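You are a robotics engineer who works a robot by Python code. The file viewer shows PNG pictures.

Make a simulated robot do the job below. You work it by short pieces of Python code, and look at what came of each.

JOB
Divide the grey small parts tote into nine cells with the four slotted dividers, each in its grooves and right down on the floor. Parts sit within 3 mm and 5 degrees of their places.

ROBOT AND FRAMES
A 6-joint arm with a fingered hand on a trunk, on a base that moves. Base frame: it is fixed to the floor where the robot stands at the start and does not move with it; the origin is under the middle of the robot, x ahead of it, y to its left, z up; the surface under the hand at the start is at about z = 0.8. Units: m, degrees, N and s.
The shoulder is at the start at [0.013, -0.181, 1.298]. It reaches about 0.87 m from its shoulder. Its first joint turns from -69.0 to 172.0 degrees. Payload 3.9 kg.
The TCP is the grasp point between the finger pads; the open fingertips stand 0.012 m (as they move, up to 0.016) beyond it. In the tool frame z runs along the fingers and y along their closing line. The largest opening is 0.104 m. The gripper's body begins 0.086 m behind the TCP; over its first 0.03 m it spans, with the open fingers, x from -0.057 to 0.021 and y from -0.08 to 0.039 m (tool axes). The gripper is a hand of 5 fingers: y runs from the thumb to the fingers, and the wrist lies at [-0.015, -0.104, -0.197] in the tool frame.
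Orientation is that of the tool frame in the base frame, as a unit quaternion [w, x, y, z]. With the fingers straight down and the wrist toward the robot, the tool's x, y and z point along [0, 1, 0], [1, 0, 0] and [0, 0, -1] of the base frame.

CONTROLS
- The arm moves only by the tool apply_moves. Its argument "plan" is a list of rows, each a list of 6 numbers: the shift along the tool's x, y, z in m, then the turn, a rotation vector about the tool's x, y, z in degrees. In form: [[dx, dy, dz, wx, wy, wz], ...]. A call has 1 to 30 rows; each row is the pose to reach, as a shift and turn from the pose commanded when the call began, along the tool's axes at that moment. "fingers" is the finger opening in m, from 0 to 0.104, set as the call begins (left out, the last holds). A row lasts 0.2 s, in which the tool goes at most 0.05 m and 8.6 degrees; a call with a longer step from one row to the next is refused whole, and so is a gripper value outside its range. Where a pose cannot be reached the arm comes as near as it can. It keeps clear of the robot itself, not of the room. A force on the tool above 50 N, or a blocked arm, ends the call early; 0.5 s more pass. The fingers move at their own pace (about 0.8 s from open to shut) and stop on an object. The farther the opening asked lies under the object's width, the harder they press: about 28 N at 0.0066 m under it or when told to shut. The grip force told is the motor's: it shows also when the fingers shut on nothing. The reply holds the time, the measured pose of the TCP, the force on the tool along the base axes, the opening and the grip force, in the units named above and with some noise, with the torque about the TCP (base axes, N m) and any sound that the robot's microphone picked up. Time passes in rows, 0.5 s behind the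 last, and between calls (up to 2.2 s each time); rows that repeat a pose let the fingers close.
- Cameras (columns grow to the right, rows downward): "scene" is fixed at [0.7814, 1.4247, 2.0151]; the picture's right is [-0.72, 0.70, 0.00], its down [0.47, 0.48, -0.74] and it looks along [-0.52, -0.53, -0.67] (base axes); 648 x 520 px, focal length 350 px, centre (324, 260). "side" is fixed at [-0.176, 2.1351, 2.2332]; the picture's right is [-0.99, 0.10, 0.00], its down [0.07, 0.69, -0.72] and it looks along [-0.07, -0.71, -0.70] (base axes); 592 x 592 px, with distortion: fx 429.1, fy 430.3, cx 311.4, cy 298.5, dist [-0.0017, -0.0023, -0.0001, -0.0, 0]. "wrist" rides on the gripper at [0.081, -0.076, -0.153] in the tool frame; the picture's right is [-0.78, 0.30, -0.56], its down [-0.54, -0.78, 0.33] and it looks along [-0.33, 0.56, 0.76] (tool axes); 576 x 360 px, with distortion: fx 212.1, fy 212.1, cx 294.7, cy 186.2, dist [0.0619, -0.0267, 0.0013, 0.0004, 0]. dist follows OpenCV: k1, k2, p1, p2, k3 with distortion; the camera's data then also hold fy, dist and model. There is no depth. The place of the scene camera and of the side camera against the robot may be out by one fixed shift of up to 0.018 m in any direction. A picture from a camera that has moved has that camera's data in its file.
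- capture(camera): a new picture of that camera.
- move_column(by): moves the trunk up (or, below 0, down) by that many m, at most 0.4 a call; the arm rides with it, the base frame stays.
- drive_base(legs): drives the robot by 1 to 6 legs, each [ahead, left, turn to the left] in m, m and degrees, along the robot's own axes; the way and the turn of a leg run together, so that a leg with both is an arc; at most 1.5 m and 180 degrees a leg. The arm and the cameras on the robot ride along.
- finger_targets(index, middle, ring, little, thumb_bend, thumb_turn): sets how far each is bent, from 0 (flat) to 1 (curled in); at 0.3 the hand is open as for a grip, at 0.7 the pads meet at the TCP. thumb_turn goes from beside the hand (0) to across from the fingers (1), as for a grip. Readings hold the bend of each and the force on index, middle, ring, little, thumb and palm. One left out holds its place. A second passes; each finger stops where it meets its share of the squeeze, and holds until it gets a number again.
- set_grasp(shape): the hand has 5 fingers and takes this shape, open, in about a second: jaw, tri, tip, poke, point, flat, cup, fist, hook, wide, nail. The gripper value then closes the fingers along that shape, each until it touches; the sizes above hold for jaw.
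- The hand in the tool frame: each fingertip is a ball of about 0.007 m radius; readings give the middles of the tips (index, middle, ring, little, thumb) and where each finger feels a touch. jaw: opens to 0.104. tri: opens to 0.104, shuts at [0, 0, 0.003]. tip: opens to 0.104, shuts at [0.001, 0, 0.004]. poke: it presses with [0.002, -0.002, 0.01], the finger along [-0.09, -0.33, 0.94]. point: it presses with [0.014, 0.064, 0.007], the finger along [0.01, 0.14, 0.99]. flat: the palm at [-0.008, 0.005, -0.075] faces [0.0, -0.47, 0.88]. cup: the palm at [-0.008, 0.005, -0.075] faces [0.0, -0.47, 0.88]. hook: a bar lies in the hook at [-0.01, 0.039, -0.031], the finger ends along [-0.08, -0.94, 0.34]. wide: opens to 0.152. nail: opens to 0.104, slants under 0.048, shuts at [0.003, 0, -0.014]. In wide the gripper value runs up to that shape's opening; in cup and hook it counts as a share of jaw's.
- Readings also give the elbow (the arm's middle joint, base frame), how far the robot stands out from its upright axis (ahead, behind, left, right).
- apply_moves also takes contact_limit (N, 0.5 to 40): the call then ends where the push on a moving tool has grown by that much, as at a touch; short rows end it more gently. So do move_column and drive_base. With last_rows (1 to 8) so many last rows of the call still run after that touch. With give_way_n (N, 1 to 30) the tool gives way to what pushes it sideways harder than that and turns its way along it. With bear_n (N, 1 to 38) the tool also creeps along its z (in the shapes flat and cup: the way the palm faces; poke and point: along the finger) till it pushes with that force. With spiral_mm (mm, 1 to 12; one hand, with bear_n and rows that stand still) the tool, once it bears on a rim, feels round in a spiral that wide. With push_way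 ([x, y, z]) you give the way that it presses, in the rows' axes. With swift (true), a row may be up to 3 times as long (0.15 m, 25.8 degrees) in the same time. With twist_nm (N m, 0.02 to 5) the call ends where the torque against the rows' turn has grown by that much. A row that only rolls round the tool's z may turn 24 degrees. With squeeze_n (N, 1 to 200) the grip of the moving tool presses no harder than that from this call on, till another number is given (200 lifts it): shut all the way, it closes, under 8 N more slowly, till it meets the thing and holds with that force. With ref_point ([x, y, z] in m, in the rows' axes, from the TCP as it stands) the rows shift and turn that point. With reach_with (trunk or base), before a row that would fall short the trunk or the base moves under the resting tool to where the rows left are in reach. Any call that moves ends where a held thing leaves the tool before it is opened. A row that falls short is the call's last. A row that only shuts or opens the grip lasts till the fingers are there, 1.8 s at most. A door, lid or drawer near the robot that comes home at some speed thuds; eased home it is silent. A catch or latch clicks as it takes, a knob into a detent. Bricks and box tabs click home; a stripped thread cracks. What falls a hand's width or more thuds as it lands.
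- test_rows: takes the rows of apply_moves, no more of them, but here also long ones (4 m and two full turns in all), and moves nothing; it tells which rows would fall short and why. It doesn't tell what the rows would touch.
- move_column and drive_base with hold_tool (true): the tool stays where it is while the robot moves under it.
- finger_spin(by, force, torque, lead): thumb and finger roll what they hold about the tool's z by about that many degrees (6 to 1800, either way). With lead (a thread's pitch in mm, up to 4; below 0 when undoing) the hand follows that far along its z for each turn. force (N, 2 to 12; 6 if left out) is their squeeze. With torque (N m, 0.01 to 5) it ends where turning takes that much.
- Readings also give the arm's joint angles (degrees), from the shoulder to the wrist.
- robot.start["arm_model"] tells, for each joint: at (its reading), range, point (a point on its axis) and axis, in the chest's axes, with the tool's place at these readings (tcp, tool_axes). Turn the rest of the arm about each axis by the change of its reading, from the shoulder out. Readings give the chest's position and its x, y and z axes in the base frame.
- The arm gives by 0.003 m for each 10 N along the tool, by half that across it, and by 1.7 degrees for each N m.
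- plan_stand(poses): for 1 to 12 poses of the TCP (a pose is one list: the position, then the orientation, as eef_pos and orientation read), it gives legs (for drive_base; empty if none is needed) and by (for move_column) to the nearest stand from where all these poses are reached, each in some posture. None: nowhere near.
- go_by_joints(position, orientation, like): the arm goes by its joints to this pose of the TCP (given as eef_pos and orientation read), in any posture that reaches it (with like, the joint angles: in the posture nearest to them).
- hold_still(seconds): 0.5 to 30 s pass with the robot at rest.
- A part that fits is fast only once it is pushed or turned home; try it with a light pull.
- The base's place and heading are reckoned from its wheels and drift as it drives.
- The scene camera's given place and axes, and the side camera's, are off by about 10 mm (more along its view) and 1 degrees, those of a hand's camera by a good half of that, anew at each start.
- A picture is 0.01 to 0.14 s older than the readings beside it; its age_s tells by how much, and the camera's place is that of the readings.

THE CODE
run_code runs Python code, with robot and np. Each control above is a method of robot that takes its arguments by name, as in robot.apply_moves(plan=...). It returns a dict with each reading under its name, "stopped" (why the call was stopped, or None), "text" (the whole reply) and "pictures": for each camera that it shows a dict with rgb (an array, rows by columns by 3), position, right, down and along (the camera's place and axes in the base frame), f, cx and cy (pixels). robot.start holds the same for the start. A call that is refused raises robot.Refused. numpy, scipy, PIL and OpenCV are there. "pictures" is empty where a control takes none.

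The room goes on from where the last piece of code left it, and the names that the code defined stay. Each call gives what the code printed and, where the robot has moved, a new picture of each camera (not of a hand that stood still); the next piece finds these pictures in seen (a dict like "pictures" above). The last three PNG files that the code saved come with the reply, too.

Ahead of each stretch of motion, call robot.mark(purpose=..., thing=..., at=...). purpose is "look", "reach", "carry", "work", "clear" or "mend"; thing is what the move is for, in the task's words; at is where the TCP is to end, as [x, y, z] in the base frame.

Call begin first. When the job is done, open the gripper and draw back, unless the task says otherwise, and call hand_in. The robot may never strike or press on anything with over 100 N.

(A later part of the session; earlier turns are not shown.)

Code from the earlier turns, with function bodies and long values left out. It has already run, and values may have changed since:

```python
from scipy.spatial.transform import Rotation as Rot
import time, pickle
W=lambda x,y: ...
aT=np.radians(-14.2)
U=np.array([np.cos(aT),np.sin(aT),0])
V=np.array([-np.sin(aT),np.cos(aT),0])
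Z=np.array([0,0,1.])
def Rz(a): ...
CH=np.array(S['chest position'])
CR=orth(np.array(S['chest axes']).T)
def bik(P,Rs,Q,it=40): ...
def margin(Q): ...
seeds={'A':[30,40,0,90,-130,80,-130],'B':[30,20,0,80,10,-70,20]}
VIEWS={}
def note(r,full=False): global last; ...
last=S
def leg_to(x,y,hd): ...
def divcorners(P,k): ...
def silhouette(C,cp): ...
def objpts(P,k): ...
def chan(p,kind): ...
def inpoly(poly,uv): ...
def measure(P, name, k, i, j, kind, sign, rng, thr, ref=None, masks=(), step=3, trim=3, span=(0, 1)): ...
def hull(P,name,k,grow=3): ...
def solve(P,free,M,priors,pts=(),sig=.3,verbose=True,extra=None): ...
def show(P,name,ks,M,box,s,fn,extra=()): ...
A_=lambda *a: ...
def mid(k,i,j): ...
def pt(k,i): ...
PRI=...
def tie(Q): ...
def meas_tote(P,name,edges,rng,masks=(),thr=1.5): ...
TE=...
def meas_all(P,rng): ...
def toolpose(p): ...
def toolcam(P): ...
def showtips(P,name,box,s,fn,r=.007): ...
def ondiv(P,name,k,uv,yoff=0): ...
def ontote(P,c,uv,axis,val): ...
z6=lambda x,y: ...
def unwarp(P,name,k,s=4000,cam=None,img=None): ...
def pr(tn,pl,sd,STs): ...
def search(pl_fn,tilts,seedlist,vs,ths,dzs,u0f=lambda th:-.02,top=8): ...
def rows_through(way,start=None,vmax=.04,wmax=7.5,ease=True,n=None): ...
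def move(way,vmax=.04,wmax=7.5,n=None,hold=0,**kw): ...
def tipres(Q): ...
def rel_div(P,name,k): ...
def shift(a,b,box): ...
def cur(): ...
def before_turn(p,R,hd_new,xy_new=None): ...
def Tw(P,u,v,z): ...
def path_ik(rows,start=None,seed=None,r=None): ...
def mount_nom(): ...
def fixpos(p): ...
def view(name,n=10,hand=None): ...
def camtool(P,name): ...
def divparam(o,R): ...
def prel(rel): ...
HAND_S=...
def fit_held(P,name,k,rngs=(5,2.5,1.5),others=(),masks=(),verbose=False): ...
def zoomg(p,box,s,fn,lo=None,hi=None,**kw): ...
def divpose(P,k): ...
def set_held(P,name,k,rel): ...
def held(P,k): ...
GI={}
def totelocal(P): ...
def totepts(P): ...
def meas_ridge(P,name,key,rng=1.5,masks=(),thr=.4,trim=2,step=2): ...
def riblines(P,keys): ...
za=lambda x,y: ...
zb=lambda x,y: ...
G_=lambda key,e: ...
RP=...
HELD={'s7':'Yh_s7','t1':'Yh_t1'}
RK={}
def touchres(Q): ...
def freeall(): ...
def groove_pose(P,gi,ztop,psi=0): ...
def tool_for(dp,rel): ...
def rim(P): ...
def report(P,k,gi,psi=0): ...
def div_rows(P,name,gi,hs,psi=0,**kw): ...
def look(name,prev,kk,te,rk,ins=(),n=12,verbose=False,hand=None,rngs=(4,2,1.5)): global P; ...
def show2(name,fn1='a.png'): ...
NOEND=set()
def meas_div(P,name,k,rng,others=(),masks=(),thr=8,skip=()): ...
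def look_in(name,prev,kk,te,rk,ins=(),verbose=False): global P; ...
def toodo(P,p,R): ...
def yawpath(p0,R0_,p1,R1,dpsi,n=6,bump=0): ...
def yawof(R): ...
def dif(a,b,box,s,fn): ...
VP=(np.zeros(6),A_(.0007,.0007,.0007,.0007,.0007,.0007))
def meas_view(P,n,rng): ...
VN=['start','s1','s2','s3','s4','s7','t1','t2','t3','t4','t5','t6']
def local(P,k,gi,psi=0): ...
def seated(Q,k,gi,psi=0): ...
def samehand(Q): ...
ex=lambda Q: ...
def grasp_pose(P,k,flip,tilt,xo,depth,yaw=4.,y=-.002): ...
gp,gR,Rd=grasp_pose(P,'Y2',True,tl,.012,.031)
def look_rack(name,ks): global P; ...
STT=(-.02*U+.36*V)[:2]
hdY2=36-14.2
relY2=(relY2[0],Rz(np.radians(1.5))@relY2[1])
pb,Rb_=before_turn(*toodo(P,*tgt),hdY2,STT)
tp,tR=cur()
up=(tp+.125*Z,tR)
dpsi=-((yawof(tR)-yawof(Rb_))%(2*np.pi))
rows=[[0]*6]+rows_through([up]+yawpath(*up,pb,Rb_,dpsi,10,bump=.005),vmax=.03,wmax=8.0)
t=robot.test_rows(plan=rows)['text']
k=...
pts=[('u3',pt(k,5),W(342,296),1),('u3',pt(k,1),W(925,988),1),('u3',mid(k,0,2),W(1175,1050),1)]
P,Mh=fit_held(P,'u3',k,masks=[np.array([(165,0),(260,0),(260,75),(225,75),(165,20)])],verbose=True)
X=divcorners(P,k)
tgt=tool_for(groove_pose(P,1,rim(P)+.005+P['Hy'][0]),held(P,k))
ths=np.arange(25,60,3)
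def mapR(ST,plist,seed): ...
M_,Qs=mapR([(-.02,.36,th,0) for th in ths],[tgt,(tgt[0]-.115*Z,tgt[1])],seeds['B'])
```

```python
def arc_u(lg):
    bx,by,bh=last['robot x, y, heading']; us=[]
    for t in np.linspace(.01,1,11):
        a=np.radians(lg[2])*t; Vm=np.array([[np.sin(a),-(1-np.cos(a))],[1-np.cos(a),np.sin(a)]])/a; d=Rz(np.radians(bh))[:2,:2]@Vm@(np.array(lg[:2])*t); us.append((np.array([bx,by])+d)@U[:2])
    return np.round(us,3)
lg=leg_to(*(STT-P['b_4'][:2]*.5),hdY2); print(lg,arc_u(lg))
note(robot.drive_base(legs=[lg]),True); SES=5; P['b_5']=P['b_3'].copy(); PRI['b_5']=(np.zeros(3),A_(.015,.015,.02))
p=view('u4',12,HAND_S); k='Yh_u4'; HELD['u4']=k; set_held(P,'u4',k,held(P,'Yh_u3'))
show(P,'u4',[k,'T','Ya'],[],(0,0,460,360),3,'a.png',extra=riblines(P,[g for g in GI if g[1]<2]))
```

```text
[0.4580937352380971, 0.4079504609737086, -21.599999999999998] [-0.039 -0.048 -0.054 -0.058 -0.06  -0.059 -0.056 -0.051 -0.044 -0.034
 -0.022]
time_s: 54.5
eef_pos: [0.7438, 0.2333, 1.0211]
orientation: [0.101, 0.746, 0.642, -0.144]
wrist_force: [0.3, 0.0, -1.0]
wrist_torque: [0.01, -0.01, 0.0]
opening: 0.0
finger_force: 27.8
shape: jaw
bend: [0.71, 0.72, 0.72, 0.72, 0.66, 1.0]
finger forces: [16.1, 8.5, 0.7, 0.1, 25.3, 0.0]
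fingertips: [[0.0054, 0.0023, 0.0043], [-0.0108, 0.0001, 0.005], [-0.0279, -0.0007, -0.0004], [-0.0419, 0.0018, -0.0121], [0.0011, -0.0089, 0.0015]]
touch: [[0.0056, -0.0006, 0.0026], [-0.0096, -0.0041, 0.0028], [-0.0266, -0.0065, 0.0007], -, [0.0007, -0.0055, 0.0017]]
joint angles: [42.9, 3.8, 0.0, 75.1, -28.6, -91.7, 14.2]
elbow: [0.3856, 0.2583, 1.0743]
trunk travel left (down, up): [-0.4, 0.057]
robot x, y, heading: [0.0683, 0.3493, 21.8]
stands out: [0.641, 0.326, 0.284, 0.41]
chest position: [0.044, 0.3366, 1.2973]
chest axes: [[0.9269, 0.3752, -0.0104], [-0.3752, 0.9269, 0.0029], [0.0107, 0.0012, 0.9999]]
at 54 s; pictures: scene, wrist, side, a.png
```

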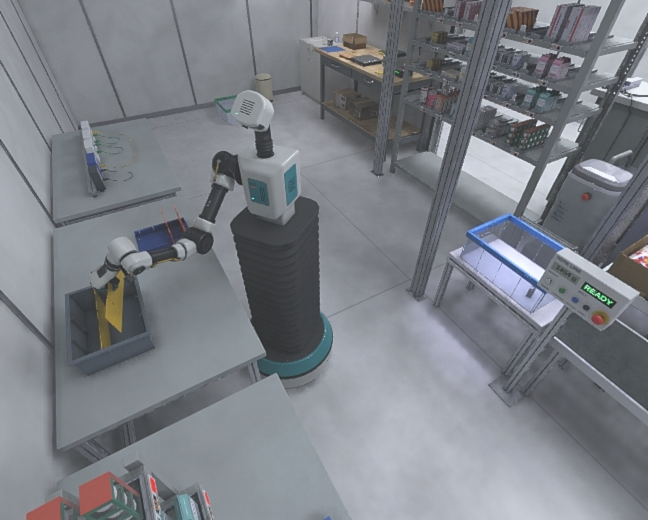

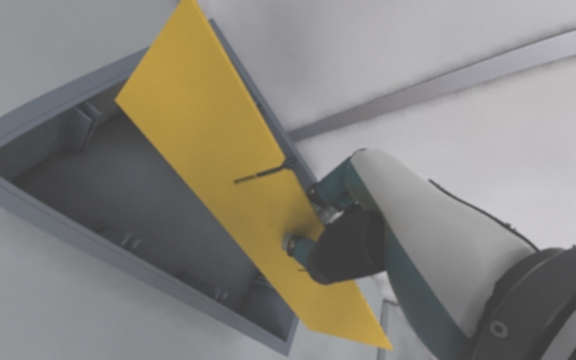

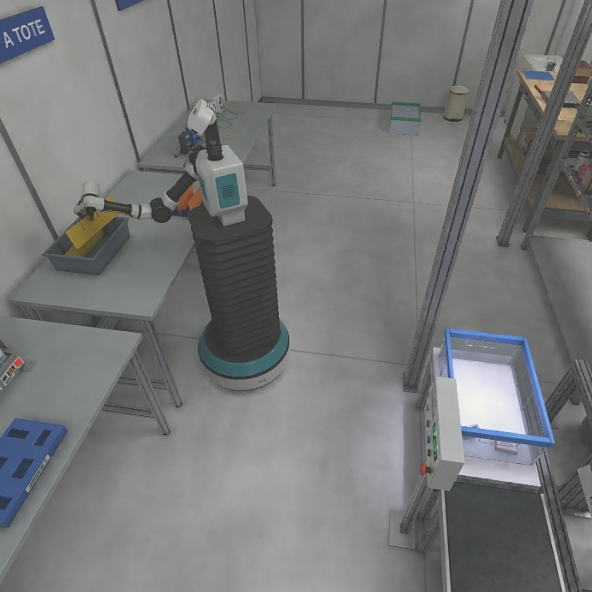

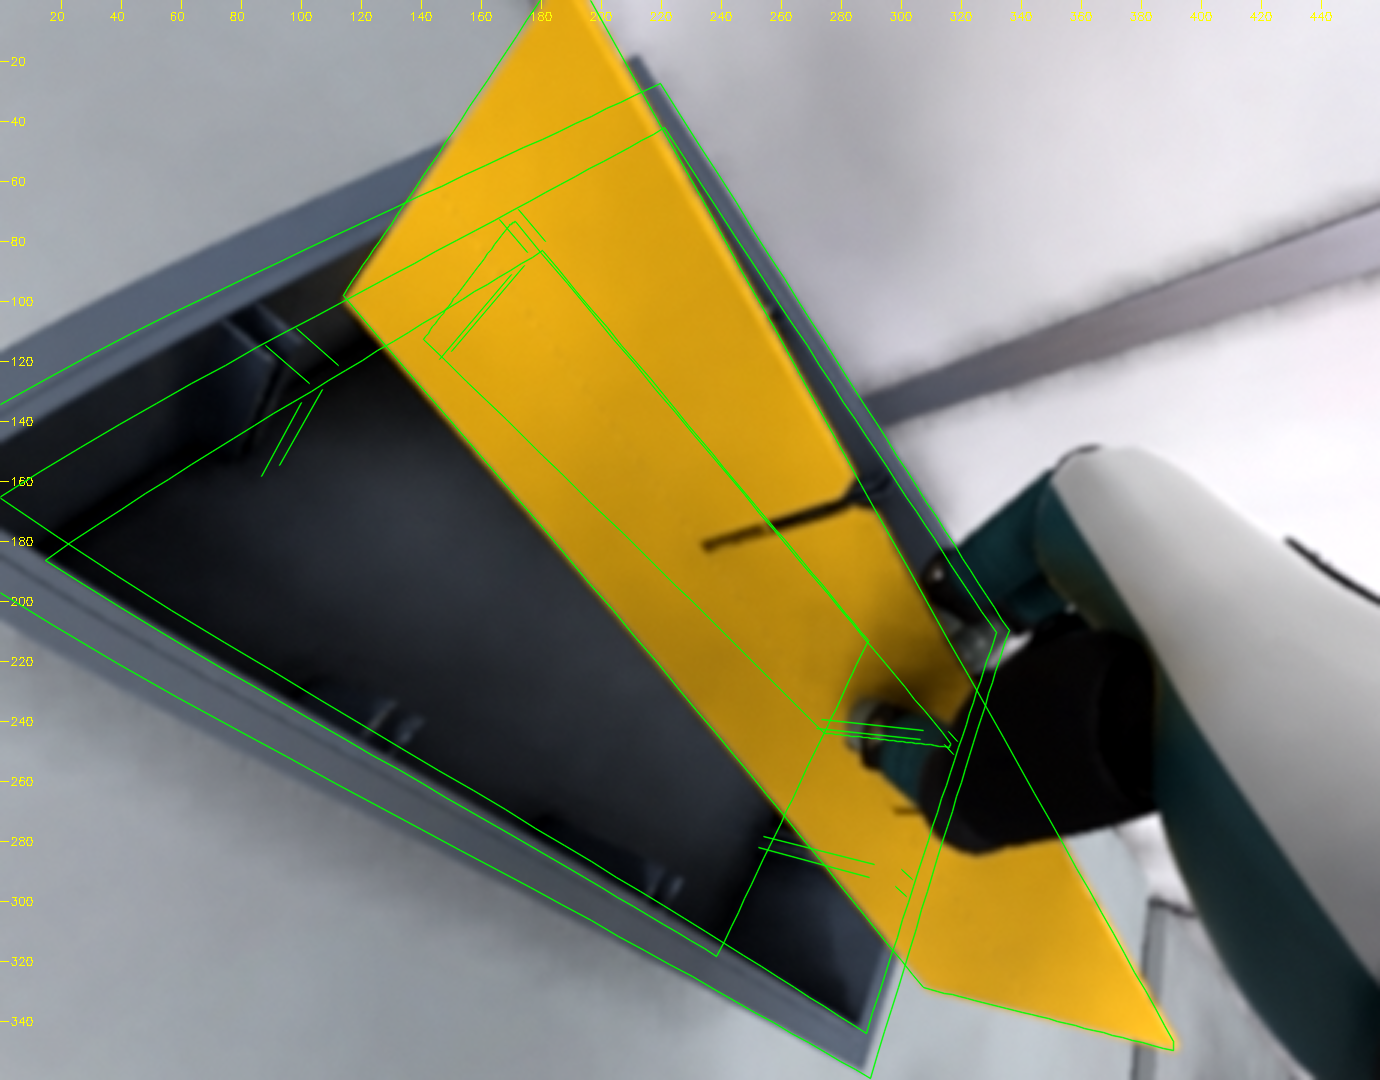

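```python
P,Mh=fit_held(P,'u4',k); prel(held(P,k))
pts=[('u4',pt('T',0),W(637,54),1),('u4',pt('T',6),W(860,1027),1),('u4',G_(('top',1,1,-1),0),W(222,318),1),('u4',G_(('top',1,1,1),0),W(256,301),1)]
P=solve(P,['b_5'],[],PRI,pts)
TE['u4']=[(0,1,-1),(4,5,-1),(5,6,-1),(6,7,-1),(3,0,-1),(2,3,-1)]; RK['u4']=[('top',1,1,1),('top',1,1,-1)]
for rng in(3,1.5,1.5):
    M=meas_view(P,'u4',rng); P=solve(P,['b_5','v_u4',k],M,PRI,verbose=False)
P=solve(P,['b_5','v_u4',k],M,PRI)
report(P,k,1); show(P,'u4',[k,'T'],M,(0,0,460,360),3,'a.png',extra=riblines(P,[g for g in GI if g[1]>0 and g[0]=='top']))
```

```text
in hand: top middle [-22.4  -4.2 -23.9] rot [ 6.76 20.6  13.18]

pts [[0.6, 0.6], [-0.9, -1.0], [-0.0, 0.2], [-0.4, 0.2]]
b_5 [-0.0011 -0.0043 -0.0026] +- [0.0005 0.0023 0.003 ]
u4 T 0 1 52 med 0.11 sd 0.46 | u4 T 4 5 45 med -0.11 sd 0.42 | u4 T 5 6 50 med 0.61 sd 0.67 | u4 T 6 7 9 med -0.12 sd 0.10 | u4 T 3 0 52 med -0.02 sd 0.21 | u4 T 2 3 12 med 0.04 sd 0.08 | u4 Yh_u4 0 1 27 med -0.00 sd 0.04 | u4 Yh_u4 1 5 99 med 0.00 sd 0.09 | u4 Yh_u4 2 6 91 med 0.05 sd 0.19 | u4 Yh_u4 4 5 37 med 0.02 sd 0.09 | u4 T 36 37 8 med 0.07 sd 0.03 | u4 T 40 41 9 med 0.09 sd 0.07 | 
pts []
b_5 [-0.0003 -0.0068  0.0013] +- [0.0007 0.001  0.001 ]
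v_u4 [-0.     -0.     -0.0008 -0.0003  0.0003  0.    ] +- [0.0007 0.0007 0.0002 0.0007 0.0006 0.0007]
Yh_u4 [-0.0224 -0.0042 -0.0239  0.1179  0.3595  0.23  ] +- [0.0003 0.0004 0.0002 0.0031 0.0015 0.0013]
Yh_u4 [along, across, below rim] mm: bottom +x [159.3   6.2 -33.3] bottom -x [-163.9  -41.7  -35.8] top +x [ 165.7   18.6 -136.6] top -x [-172.   -31.4 -139.2]
at 54 s; pictures: a.png
```

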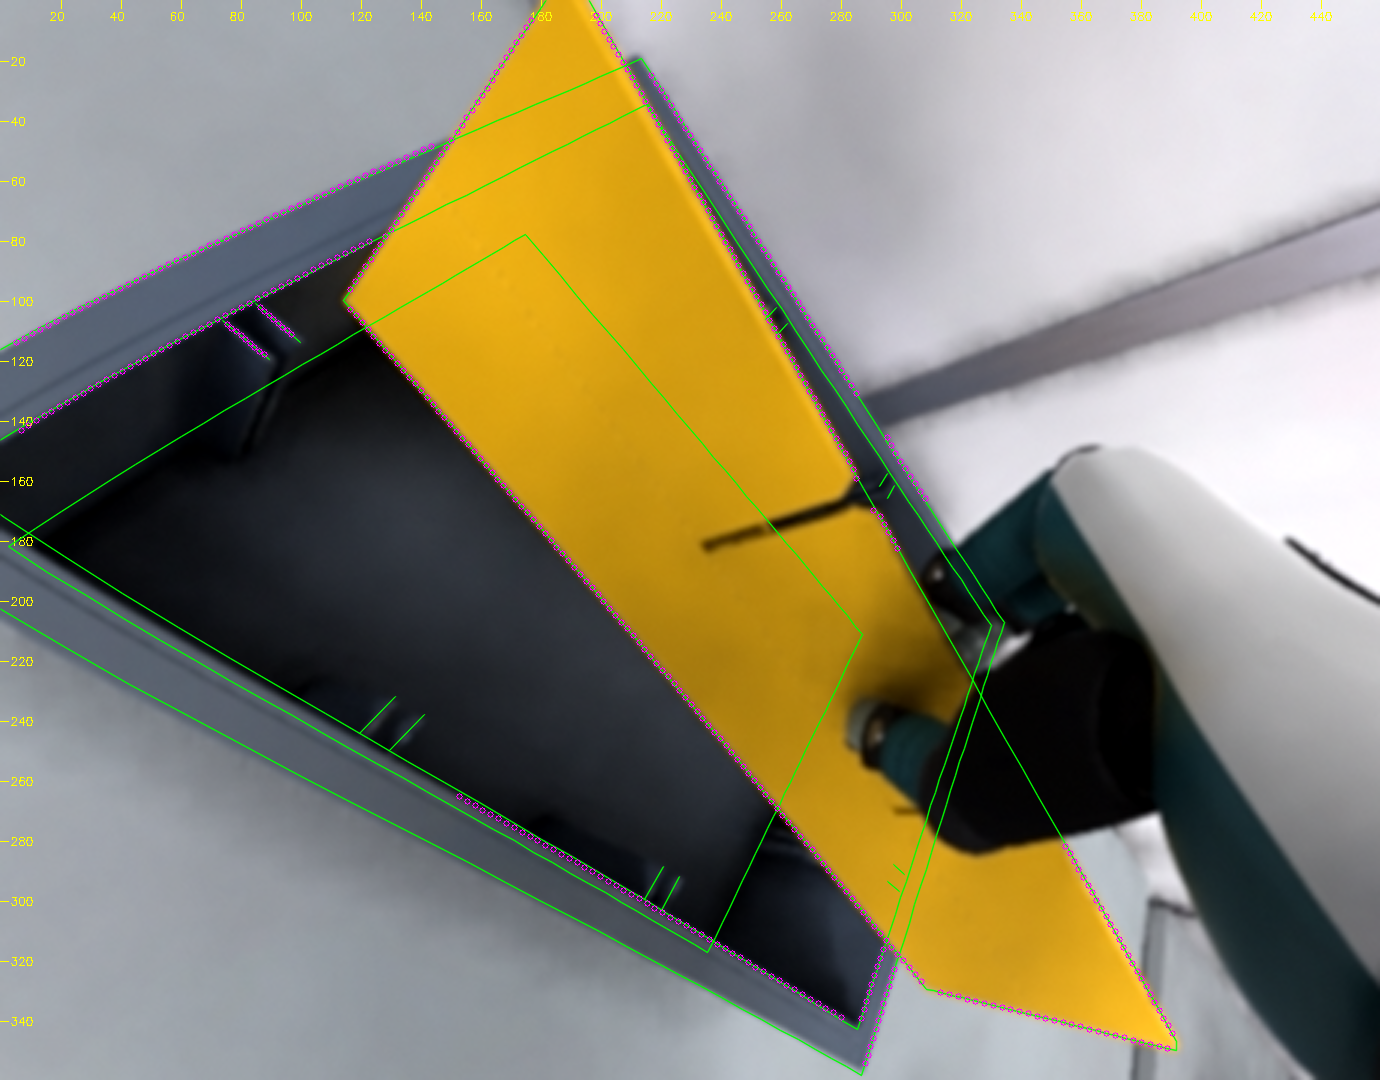

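```python
TE['u4']=[(0,1,-1),(4,5,-1),(5,6,-1),(1,2,-1),(6,7,-1),(3,0,-1),(2,3,-1)]; RK['u4']=[('top',1,1,1),('top',1,1,-1)]
PRI['v_u4']=(np.zeros(6),A_(.001,.001,.002,.003,.003,.001))
M=meas_view(P,'u4',4); Q=solve(P,['b_5','v_u4',k],M,PRI,verbose=False)
M=meas_view(Q,'u4',2); Q=solve(Q,['b_5','v_u4',k],M,PRI); report(Q,k,1)
show(Q,'u4',[k,'T'],M,(0,0,460,360),3,'a.png',extra=riblines(Q,[g for g in GI if g[1]>0 and g[0]=='top']))
```

```text
u4 T 0 1 53 med -0.23 sd 0.32 | u4 T 4 5 46 med 0.16 sd 0.23 | u4 T 5 6 108 med 0.88 sd 0.71 | u4 T 1 2 105 med 0.12 sd 0.47 | u4 T 6 7 9 med -0.17 sd 0.09 | u4 T 3 0 52 med -0.34 sd 0.53 | u4 T 2 3 12 med 0.04 sd 0.04 | u4 Yh_u4 0 1 27 med -0.00 sd 0.04 | u4 Yh_u4 1 5 99 med 0.00 sd 0.09 | u4 Yh_u4 2 6 91 med 0.05 sd 0.19 | u4 Yh_u4 4 5 37 med 0.02 sd 0.09 | u4 T 36 37 9 med 0.17 sd 0.05 | u4 T 40 41 9 med 0.36 sd 0.07 | 
pts []
b_5 [ 0.0007  0.0001 -0.0037] +- [0.001  0.0015 0.0013]
v_u4 [ 0.      0.     -0.0043 -0.0137 -0.0016 -0.    ] +- [0.001  0.001  0.0004 0.0016 0.0013 0.001 ]
Yh_u4 [-0.0224 -0.0042 -0.0239  0.1179  0.3595  0.23  ] +- [0.0003 0.0004 0.0002 0.0031 0.0015 0.0013]
Yh_u4 [along, across, below rim] mm: bottom +x [160.4   7.5 -30. ] bottom -x [-162.5  -42.   -36.3] top +x [ 168.    19.4 -133.2] top -x [-169.4  -32.4 -139.8]
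at 54 s; pictures: a.png
```

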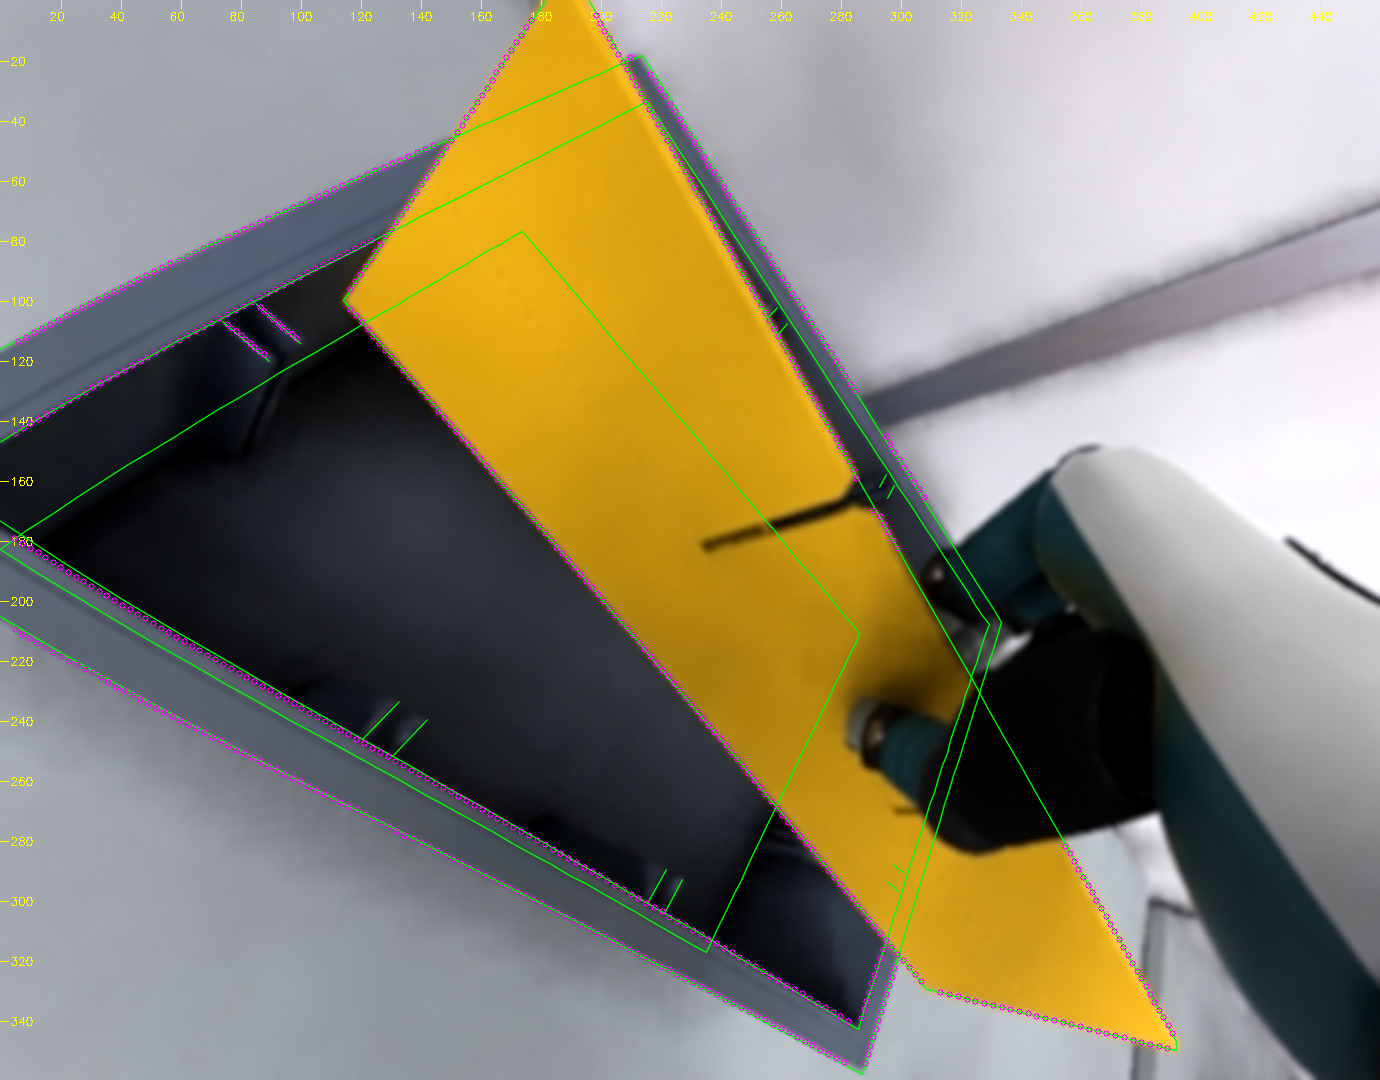

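```python
Mu4=[m for m in M if m['k']=='T' or m['k']==k]; PRI['v_u4']=VP
VN+=['u2','u4']; HELD.pop('u3',None)
def touchres(Q):
    r=[]
    for n,k_ in HELD.items():
        if n not in VN: continue
        o,R=held(Q,k_); tch=VIEWS[n]['rd']['touch']; pts=[t for t in(tch[0],tch[1]) if t is not None and not isinstance(t,str)]
        r.append(((np.mean(pts,0)+np.array(tch[4]))/2-o)@R[:,1]/.0012)
    return np.array(r)
t=time.time()
M=[m for n in VN[:-1] for m in meas_view(P,n,1.5)]+Mu4; Q=solve(P,freeall()+['Ya','fl'],M,PRI,RP[:8],extra=ex,verbose=False)
print(time.time()-t)
for k_ in['mt','mr','df','Ly','Lo','Hy','Ho','tap','Td','TH','G','rib','fl','b_5','v_u4']: print(k_,P[k_].round(4),Q[k_].round(4))
_=solve(Q,['fl'],[m for m in M if m['k']=='T'],PRI,extra=ex); report(Q,k,1)
```

```text
22.560051202774048
mt [ 0.0004 -0.003   0.0015] [ 0.0001 -0.0028  0.0013]
mr [0.0091 0.0054 0.0118] [0.0101 0.0069 0.0111]
df [0.0007] [0.0002]
Ly [0.1707] [0.1707]
Lo [0.1209] [0.1209]
Hy [0.1039] [0.1035]
Ho [0.103] [0.1024]
tap [0.0073] [0.0075]
Td [0.1363 0.1872 0.014  0.1174 0.1692 0.006 ] [0.137  0.1868 0.0139 0.1178 0.1688 0.006 ]
TH [0.1153] [0.1153]
G [ 0.0292 -0.0561  0.0752 -0.035 ] [ 0.0301 -0.0548  0.0752 -0.035 ]
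rib [0.0045 0.0035 0.0119 0.0022] [0.0045 0.0035 0.0119 0.0022]
fl [0.0065] [0.0068]
b_5 [-0.0003 -0.0068  0.0013] [ 0.0003 -0.0021 -0.0066]
v_u4 [-0.     -0.     -0.0008 -0.0003  0.0003  0.    ] [ 0.     -0.     -0.0005  0.0001  0.0001 -0.    ]
start T 2 3 35 med 0.20 sd 0.17 | start T 6 7 32 med -0.14 sd 0.15 | start T 5 6 6 med -0.36 sd 0.08 | start T 1 2 10 med 0.10 sd 0.09 | start T 9 10 31 med -0.18 sd 0.12 | start T 10 11 27 med 0.22 sd 0.29 | start T 11 19 9 med -0.08 sd 0.06 | start T 10 18 10 med -0.05 sd 0.08 | s1 T 1 2 64 med 0.21 sd 0.16 | s1 T 5 6 58 med -0.23 sd 0.14 | s1 T 6 7 21 med -0.09 sd 0.21 | s1 T 3 0 21 med 0.04 sd 0.09 | s1 T 7 4 6 med -0.35 sd 0.07 | s1 T 9 10 66 med -0.16 sd 0.14 | s1 T 9 17 6 med -0.01 sd 0.05 | s2 T 2 3 40 med 0.14 sd 0.12 | s2 T 6 7 28 med -0.12 sd 0.15 | s2 T 10 11 37 med 0.24 sd 0.55 | s2 T 10 18 15 med 0.19 sd 0.29 | s2 T 11 19 11 med 0.00 sd 0.25 | s2 T 9 10 9 med -0.08 sd 0.10 | t1 T 0 1 52 med -0.01 sd 0.05 | t1 T 4 5 54 med 0.01 sd 0.08 | t1 T 3 0 49 med 0.31 sd 0.09 | t1 T 7 4 44 med -0.07 sd 0.12 | t1 T 6 7 15 med -0.13 sd 0.09 | t1 T 2 3 14 med 0.04 sd 0.07 | t1 T 20 21 5 med -0.01 sd 0.18 | t1 T 24 25 5 med 0.25 sd 0.14 | t1 T 36 37 7 med -0.19 sd 0.15 | t1 T 40 41 7 med 0.02 sd 0.07 | t1 T 30 31 5 med -0.17 sd 0.09 | t1 T 34 35 10 med 0.13 sd 0.15 | t1 T 46 47 18 med 0.08 sd 0.15 | t1 T 50 51 10 med -0.02 sd 0.08 | t2 T 0 1 51 med 0.00 sd 0.07 | t2 T 4 5 52 med 0.00 sd 0.07 | t2 T 7 4 46 med -0.02 sd 0.09 | t2 T 6 7 11 med -0.05 sd 0.06 | t2 T 2 3 11 med -0.03 sd 0.10 | t2 T 24 25 6 med 0.04 sd 0.12 | t2 T 36 37 8 med -0.00 sd 0.10 | t2 T 40 41 8 med -0.00 sd 0.03 | t2 T 30 31 15 med -0.06 sd 0.07 | t2 T 34 35 18 med 0.07 sd 0.09 | t3 T 0 1 55 med -0.01 sd 0.08 | t3 T 4 5 55 med -0.01 sd 0.09 | t3 T 7 4 48 med -0.02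 sd 0.06 | t3 T 6 7 10 med 0.03 sd 0.10 | t3 T 2 3 10 med 0.05 sd 0.09 | t3 T 36 37 9 med 0.00 sd 0.05 | t3 T 40 41 2 med 0.03 sd 0.02 | t3 T 30 31 12 med -0.03 sd 0.11 | t3 T 34 35 19 med 0.07 sd 0.18 | t3 T 54 55 3 med -0.18 sd 0.03 | t3 T 58 59 3 med -0.04 sd 0.05 | t4 T 0 1 68 med -0.08 sd 0.12 | t4 T 4 5 72 med 0.13 sd 0.06 | t4 T 7 4 61 med -0.06 sd 0.11 | t4 T 3 0 68 med 0.03 sd 0.08 | t4 T 20 21 11 med 0.04 sd 0.05 | t4 T 24 25 3 med -0.08 sd 0.08 | t4 T 54 55 26 med 0.18 sd 0.13 | t4 T 58 59 26 med -0.04 sd 0.10 | t4 T 52 53 2 med 0.01 sd 0.09 | t4 T 56 57 2 med 0.09 sd 0.06 | t5 T 0 1 68 med -0.10 sd 0.12 | t5 T 4 5 72 med 0.09 sd 0.09 | t5 T 7 4 61 med 0.01 sd 0.11 | t5 T 3 0 67 med 0.06 sd 0.06 | t5 T 20 21 11 med 0.00 sd 0.08 | t5 T 24 25 4 med 0.03 sd 0.48 | t5 T 54 55 26 med 0.11 sd 0.21 | t5 T 58 59 26 med -0.04 sd 0.13 | t5 T 52 53 2 med -0.04 sd 0.06 | t5 T 56 57 2 med -0.06 sd 0.02 | t6 T 0 1 69 med -0.03 sd 0.08 | t6 T 4 5 73 med 0.04 sd 0.08 | t6 T 7 4 47 med -0.24 sd 0.10 | t6 T 3 0 51 med 0.16 sd 0.15 | t6 T 6 7 18 med 0.03 sd 0.12 | t6 T 2 3 14 med 0.02 sd 0.24 | t6 T 20 21 7 med 0.07 sd 0.05 | t6 T 24 25 8 med -0.10 sd 0.06 | t6 T 36 37 4 med 0.05 sd 0.02 | t6 T 54 55 18 med 0.03 sd 0.16 | t6 T 58 59 18 med 0.00 sd 0.06 | u4 T 0 1 53 med -0.02 sd 0.06 | u4 T 4 5 46 med 0.03 sd 0.08 | u4 T 5 6 108 med 0.19 sd 0.09 | u4 T 1 2 105 med -0.14 sd 0.15 | u4 T 6 7 9 med -0.08 sd 0.09 | u4 T 3 0 52 med -0.01 sd 0.10 | u4 T 2 3 12 med 0.06 sd 0.04 | u4 T 36 37 9 med 0.03 sd 0.05 | u4 T 40 41 9 med -0.00 sd 0.05 | 
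pts []
fl [0.0068] +- [0.0001]
Yh_u4 [along, across, below rim] mm: bottom +x [158.8   5.9 -33.7] bottom -x [-163.6  -44.6  -36.1] top +x [ 165.2   18.3 -136.4] top -x [-172.   -34.4 -139. ]
at 54 s; pictures: none, as the robot has not moved
```

```python
P=Q
rows=div_rows(P,'u4',1,[.006],vmax=.015,wmax=3.5); print(np.round(rows,4))
note(robot.apply_moves(plan=rows))
TEu=[(0,1,-1),(4,5,-1),(5,6,-1),(1,2,-1),(6,7,-1),(3,0,-1),(2,3,-1)]; RKu=[('top',1,1,1),('top',1,1,-1),('front',1,-1,1),('front',1,-1,-1)]
M=look('u5','u4','Y',TEu,RKu,verbose=True); report(P,HELD['u5'],1)
show(P,'u5',[HELD['u5'],'T'],M,(0,0,460,360),3,'a.png',extra=riblines(P,RKu))
```

```text
[[ 1.5000e-03  1.3000e-03  3.1000e-03 -1.1192e+00 -1.1570e-01 -7.7200e-01]
 [ 4.6000e-03  4.0000e-03  9.3000e-03 -3.3577e+00 -3.4710e-01 -2.3161e+00]
 [ 7.7000e-03  6.6000e-03  1.5600e-02 -5.5961e+00 -5.7850e-01 -3.8602e+00]
 [ 1.0700e-02  9.3000e-03  2.1800e-02 -7.8345e+00 -8.0990e-01 -5.4042e+00]
 [ 1.2300e-02  1.0600e-02  2.4900e-02 -8.9538e+00 -9.2550e-01 -6.1763e+00]]
{'time_s': 56.5, 'eef_pos': [0.753, 0.2357, 0.9928], 'orientation': [0.154, 0.699, 0.69, -0.105], 'wrist_force': [0.1, 0.1, -0.8], 'wrist_torque': [0.02, 0.02, 0.0], 'opening': 0.0, 'finger_force': 27.9, 'finger forces': [15.5, 8.9, 1.1, 0.0, 25.3, 0.0], 'joint angles': [36.1, 4.1, 0.0, 79.5, -27.2, -80.7, 10.1], 'robot x, y, heading': [0.0683, 0.3493, 21.8], 'stopped': None}
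u5 T 0 1 46 med 0.03 sd 0.17 | u5 T 4 5 38 med 0.04 sd 0.13 | u5 T 5 6 104 med 0.35 sd 0.19 | u5 T 1 2 85 med -0.66 sd 0.43 | u5 T 6 7 11 med 0.05 sd 0.10 | u5 T 3 0 44 med 0.04 sd 0.07 | u5 T 2 3 10 med -0.04 sd 0.04 | u5 Yh_u5 0 1 26 med -0.01 sd 0.07 | u5 Yh_u5 1 5 100 med 0.02 sd 0.07 | u5 Yh_u5 2 6 87 med 0.02 sd 0.21 | u5 Yh_u5 4 5 39 med -0.02 sd 0.11 | u5 T 40 41 1 med -0.08 sd 0.00 | u5 T 46 47 22 med 0.07 sd 0.13 | u5 T 50 51 22 med 0.11 sd 0.08 | 
pts []
v_u5 [ 0.0008  0.0003 -0.0004 -0.0001  0.0003  0.0008] +- [0.0001 0.0002 0.0002 0.0008 0.0007 0.0005]
Yh_u5 [-0.0228 -0.0033 -0.0233  0.1241  0.3769  0.1513] +- [0.0003 0.0004 0.0002 0.0033 0.0016 0.0012]
in hand: top middle [-22.8  -3.3 -23.3] rot [ 7.11 21.6   8.67]
view corr [ 0.8  0.3 -0.4 -0.1  0.3  0.8]
Yh_u5 [along, across, below rim] mm: bottom +x [164.1 -13.6  -7.8] bottom -x [-161.4   11.    -3.5] top +x [ 170.4  -11.6 -111.3] top -x [-170.    14.2 -106.8]
at 57 s; pictures: scene, wrist, side, a.png
```

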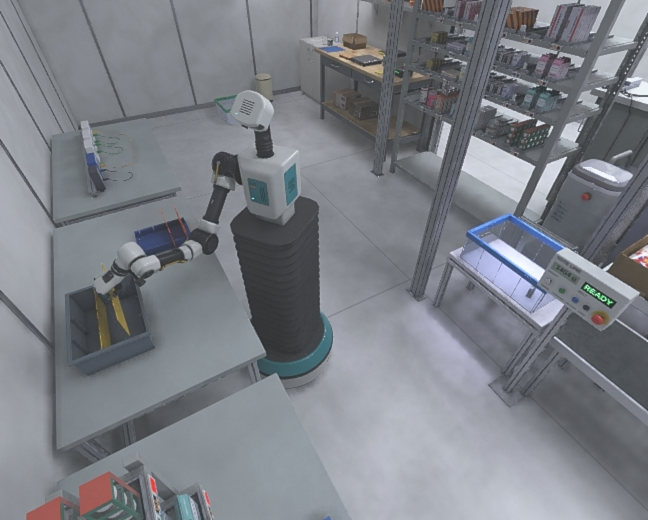

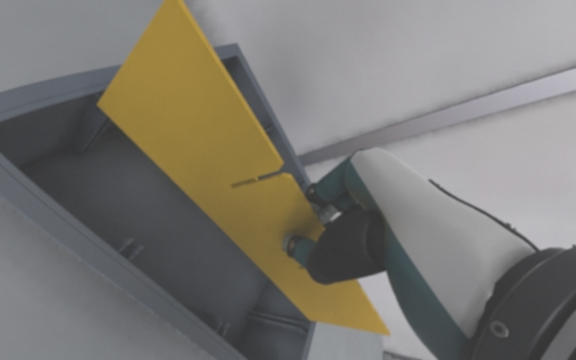

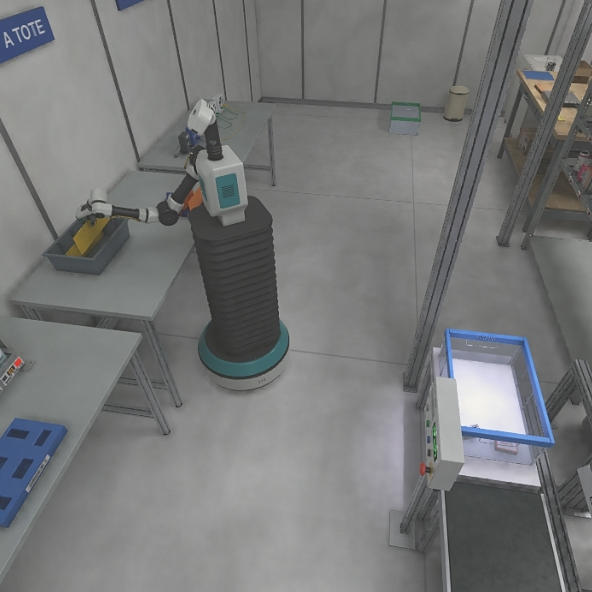

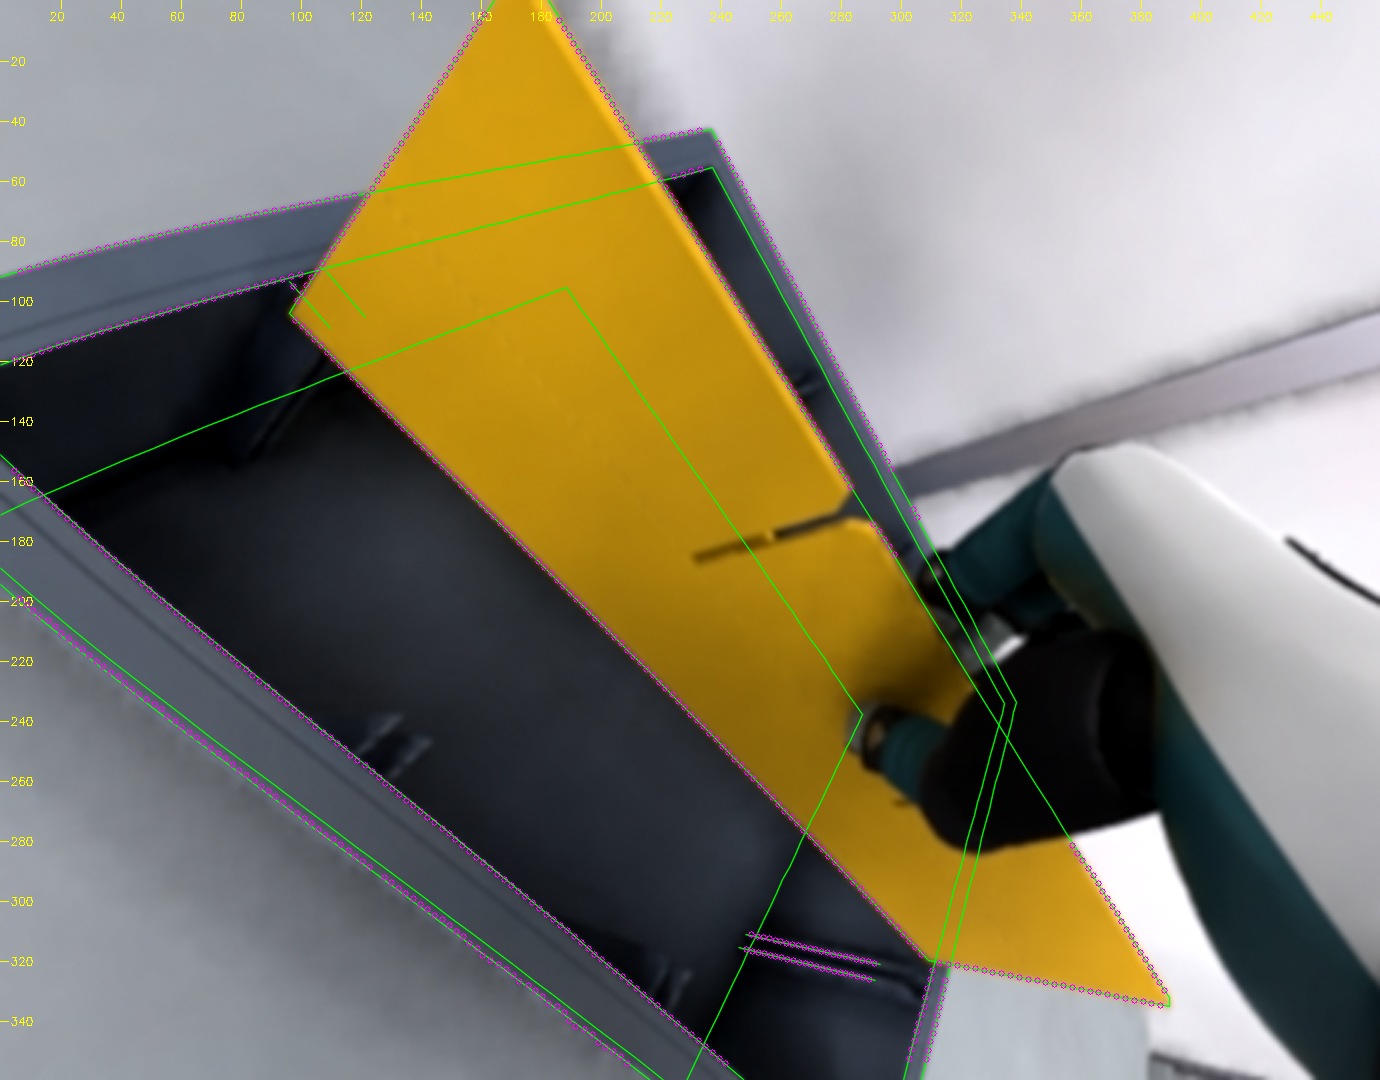

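```python
print(last['fingertips'],last['touch'],last['bend'])
rows=div_rows(P,'u5',1,[.003],n=5); print(np.round(rows[-1],4))
note(robot.apply_moves(plan=rows)); print(last['fingertips'],last['touch'],last['bend'])
TEu=[(0,1,-1),(4,5,-1),(5,6,-1),(6,7,-1),(3,0,-1),(2,3,-1)]; TE['u5']=TEu
M=look('u6','u5','Y',TEu,RKu,verbose=True); report(P,HELD['u6'],1)
show(P,'u6',[HELD['u6'],'T'],M,(0,0,460,360),3,'a.png',extra=riblines(P,RKu))
```

```text
[[0.0061, 0.0022, 0.0033], [-0.0122, 0.0011, 0.0029], [-0.0278, -0.0006, 0.0011], [-0.0419, 0.0018, -0.0121], [0.0, -0.0094, 0.0024]] [[0.0072, -0.0014, 0.0033], [-0.0109, -0.0042, 0.0038], [-0.0281, -0.005, -0.0004], None, [0.0002, -0.0052, 0.0026]] [0.71, 0.72, 0.71, 0.72, 0.66, 1.0]
[ 2.0000e-04  1.0000e-04  2.8000e-03  4.0590e-01 -1.3246e+00  4.3999e+00]
{'time_s': 57.8, 'eef_pos': [0.7524, 0.2348, 0.9908], 'orientation': [0.166, 0.723, 0.662, -0.11], 'wrist_force': [1.0, 0.6, -2.0], 'wrist_torque': [0.03, 0.0, -0.03], 'opening': 0.0, 'finger_force': 28.1, 'finger forces': [15.4, 8.8, 1.0, 0.1, 25.2, 0.0], 'joint angles': [36.6, 2.9, 0.0, 76.9, -32.4, -80.0, 14.7], 'robot x, y, heading': [0.0683, 0.3493, 21.8], 'stopped': None}
[[0.0061, 0.0022, 0.0033], [-0.0122, 0.0011, 0.0029], [-0.0278, -0.0006, 0.0011], [-0.0419, 0.0018, -0.0121], [0.0, -0.0094, 0.0024]] [[0.0072, -0.0007, 0.0032], [-0.0118, -0.0041, 0.0027], [-0.0264, -0.0048, -0.0003], None, [0.0001, -0.005, 0.002]] [0.71, 0.72, 0.71, 0.72, 0.66, 1.0]
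u6 T 0 1 49 med -0.11 sd 0.06 | u6 T 4 5 41 med 0.11 sd 0.09 | u6 T 5 6 100 med -0.07 sd 0.13 | u6 T 6 7 11 med -0.01 sd 0.05 | u6 T 3 0 50 med 0.03 sd 0.08 | u6 T 2 3 10 med -0.05 sd 0.02 | u6 Yh_u6 0 1 26 med -0.01 sd 0.07 | u6 Yh_u6 1 5 99 med 0.04 sd 0.09 | u6 Yh_u6 2 6 90 med 0.08 sd 0.22 | u6 Yh_u6 4 5 39 med 0.00 sd 0.09 | u6 T 36 37 6 med -0.08 sd 0.20 | u6 T 40 41 10 med 0.04 sd 0.07 | u6 T 46 47 21 med 0.10 sd 0.09 | u6 T 50 51 22 med 0.14 sd 0.10 | 
pts []
v_u6 [-0.0002 -0.0002 -0.001  -0.0007 -0.0004  0.0041] +- [0.0001 0.0002 0.0002 0.0007 0.0007 0.0005]
Yh_u6 [-0.0226 -0.0037 -0.0238  0.1192  0.3625  0.1598] +- [0.0003 0.0004 0.0002 0.0033 0.0017 0.0013]
in hand: top middle [-22.6  -3.7 -23.8] rot [ 6.83 20.77  9.15]
view corr [-0.2 -0.2 -1.  -0.7 -0.4  4.1]
Yh_u6 [along, across, below rim] mm: bottom +x [162.2   0.8  -0.4] bottom -x [-164.1   -0.5   -6.6] top +x [ 171.7   -0.2 -103.7] top -x [-169.6   -1.6 -110.2]
at 58 s; pictures: scene, wrist, side, a.png
```

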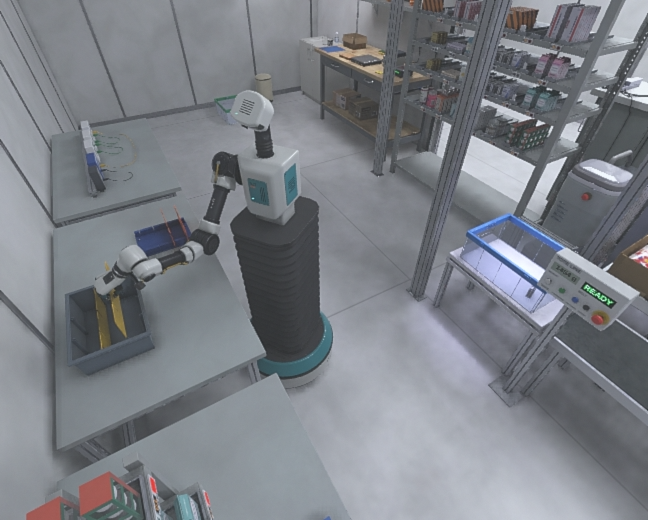

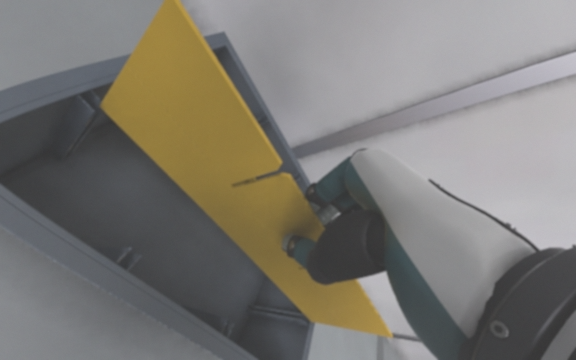

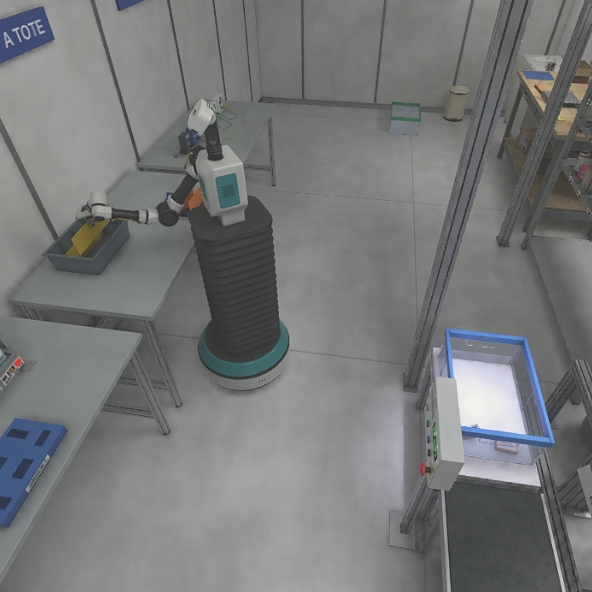

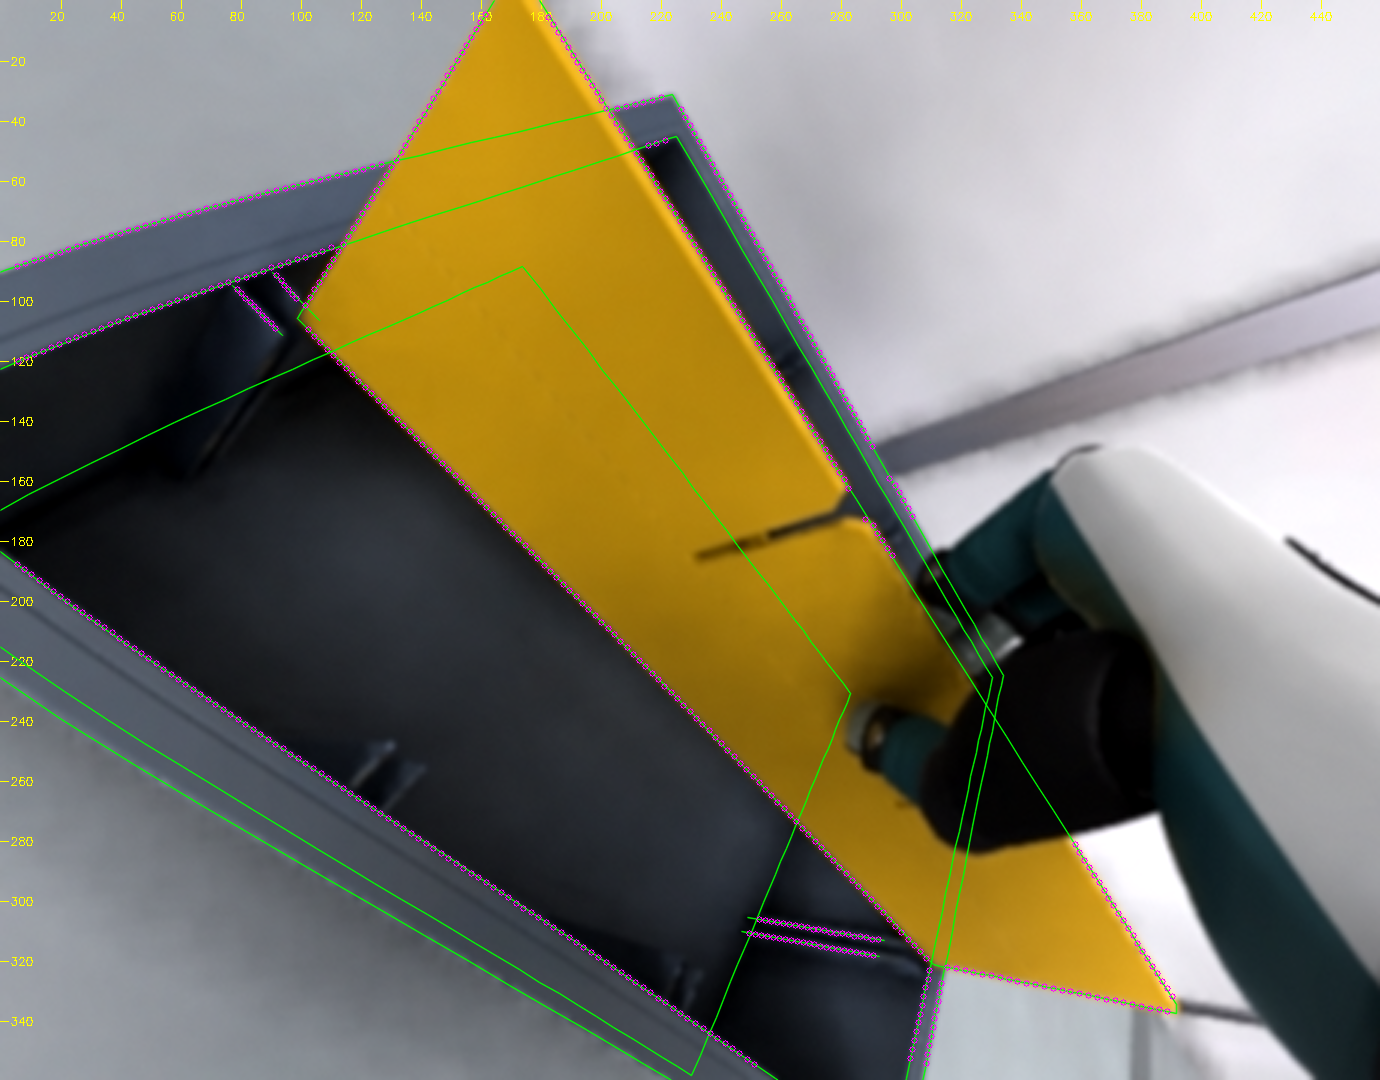

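```python
r1=div_rows(P,'u6',1,[-.003],n=2); r2=[div_rows(P,'u6',1,[h],n=1)[0] for h in(-.008,-.013,-.018,-.024)]
print(np.round(r1+r2,4)[-1])
note(robot.apply_moves(plan=r1+r2,contact_limit=4))
NOEND.add('Yh_u7'); M=look_in('u7','u6','Y',TEu,RKu); report(P,HELD['u7'],1)
zoomg(VIEWS['u7'],(50,50,150,150),9,'b.png',hi=130); zoomg(VIEWS['u7'],(250,270,360,360),9,'c.png',hi=130)
```

```text
[ 0.0099 -0.0021  0.0253  0.303   1.1909 -0.2447]
{'time_s': 59.5, 'eef_pos': [0.7544, 0.2333, 0.9633], 'orientation': [0.156, 0.726, 0.662, -0.102], 'wrist_force': [-0.2, 0.2, -0.3], 'wrist_torque': [0.0, 0.05, 0.01], 'opening': 0.0, 'finger_force': 27.5, 'finger forces': [15.3, 8.9, 1.2, 0.0, 25.6, 0.0], 'joint angles': [34.7, 3.4, 0.0, 75.0, -31.1, -76.7, 17.3], 'robot x, y, heading': [0.0683, 0.3493, 21.8], 'stopped': None}
in hand: top middle [-22.6  -3.9 -24.3] rot [ 6.95 20.74  8.64]
view corr [-0.2  0.5 -0.9 -0.2  0.3  0.6]
Yh_u7 [along, across, below rim] mm: bottom +x [162.9  -0.3  23.6] bottom -x [-163.4   -0.2   24.5] top +x [170.2  -0.2 -79.9] top -x [-171.2   -0.2  -79. ]
at 60 s; pictures: scene, wrist, side, b.png, c.png
```

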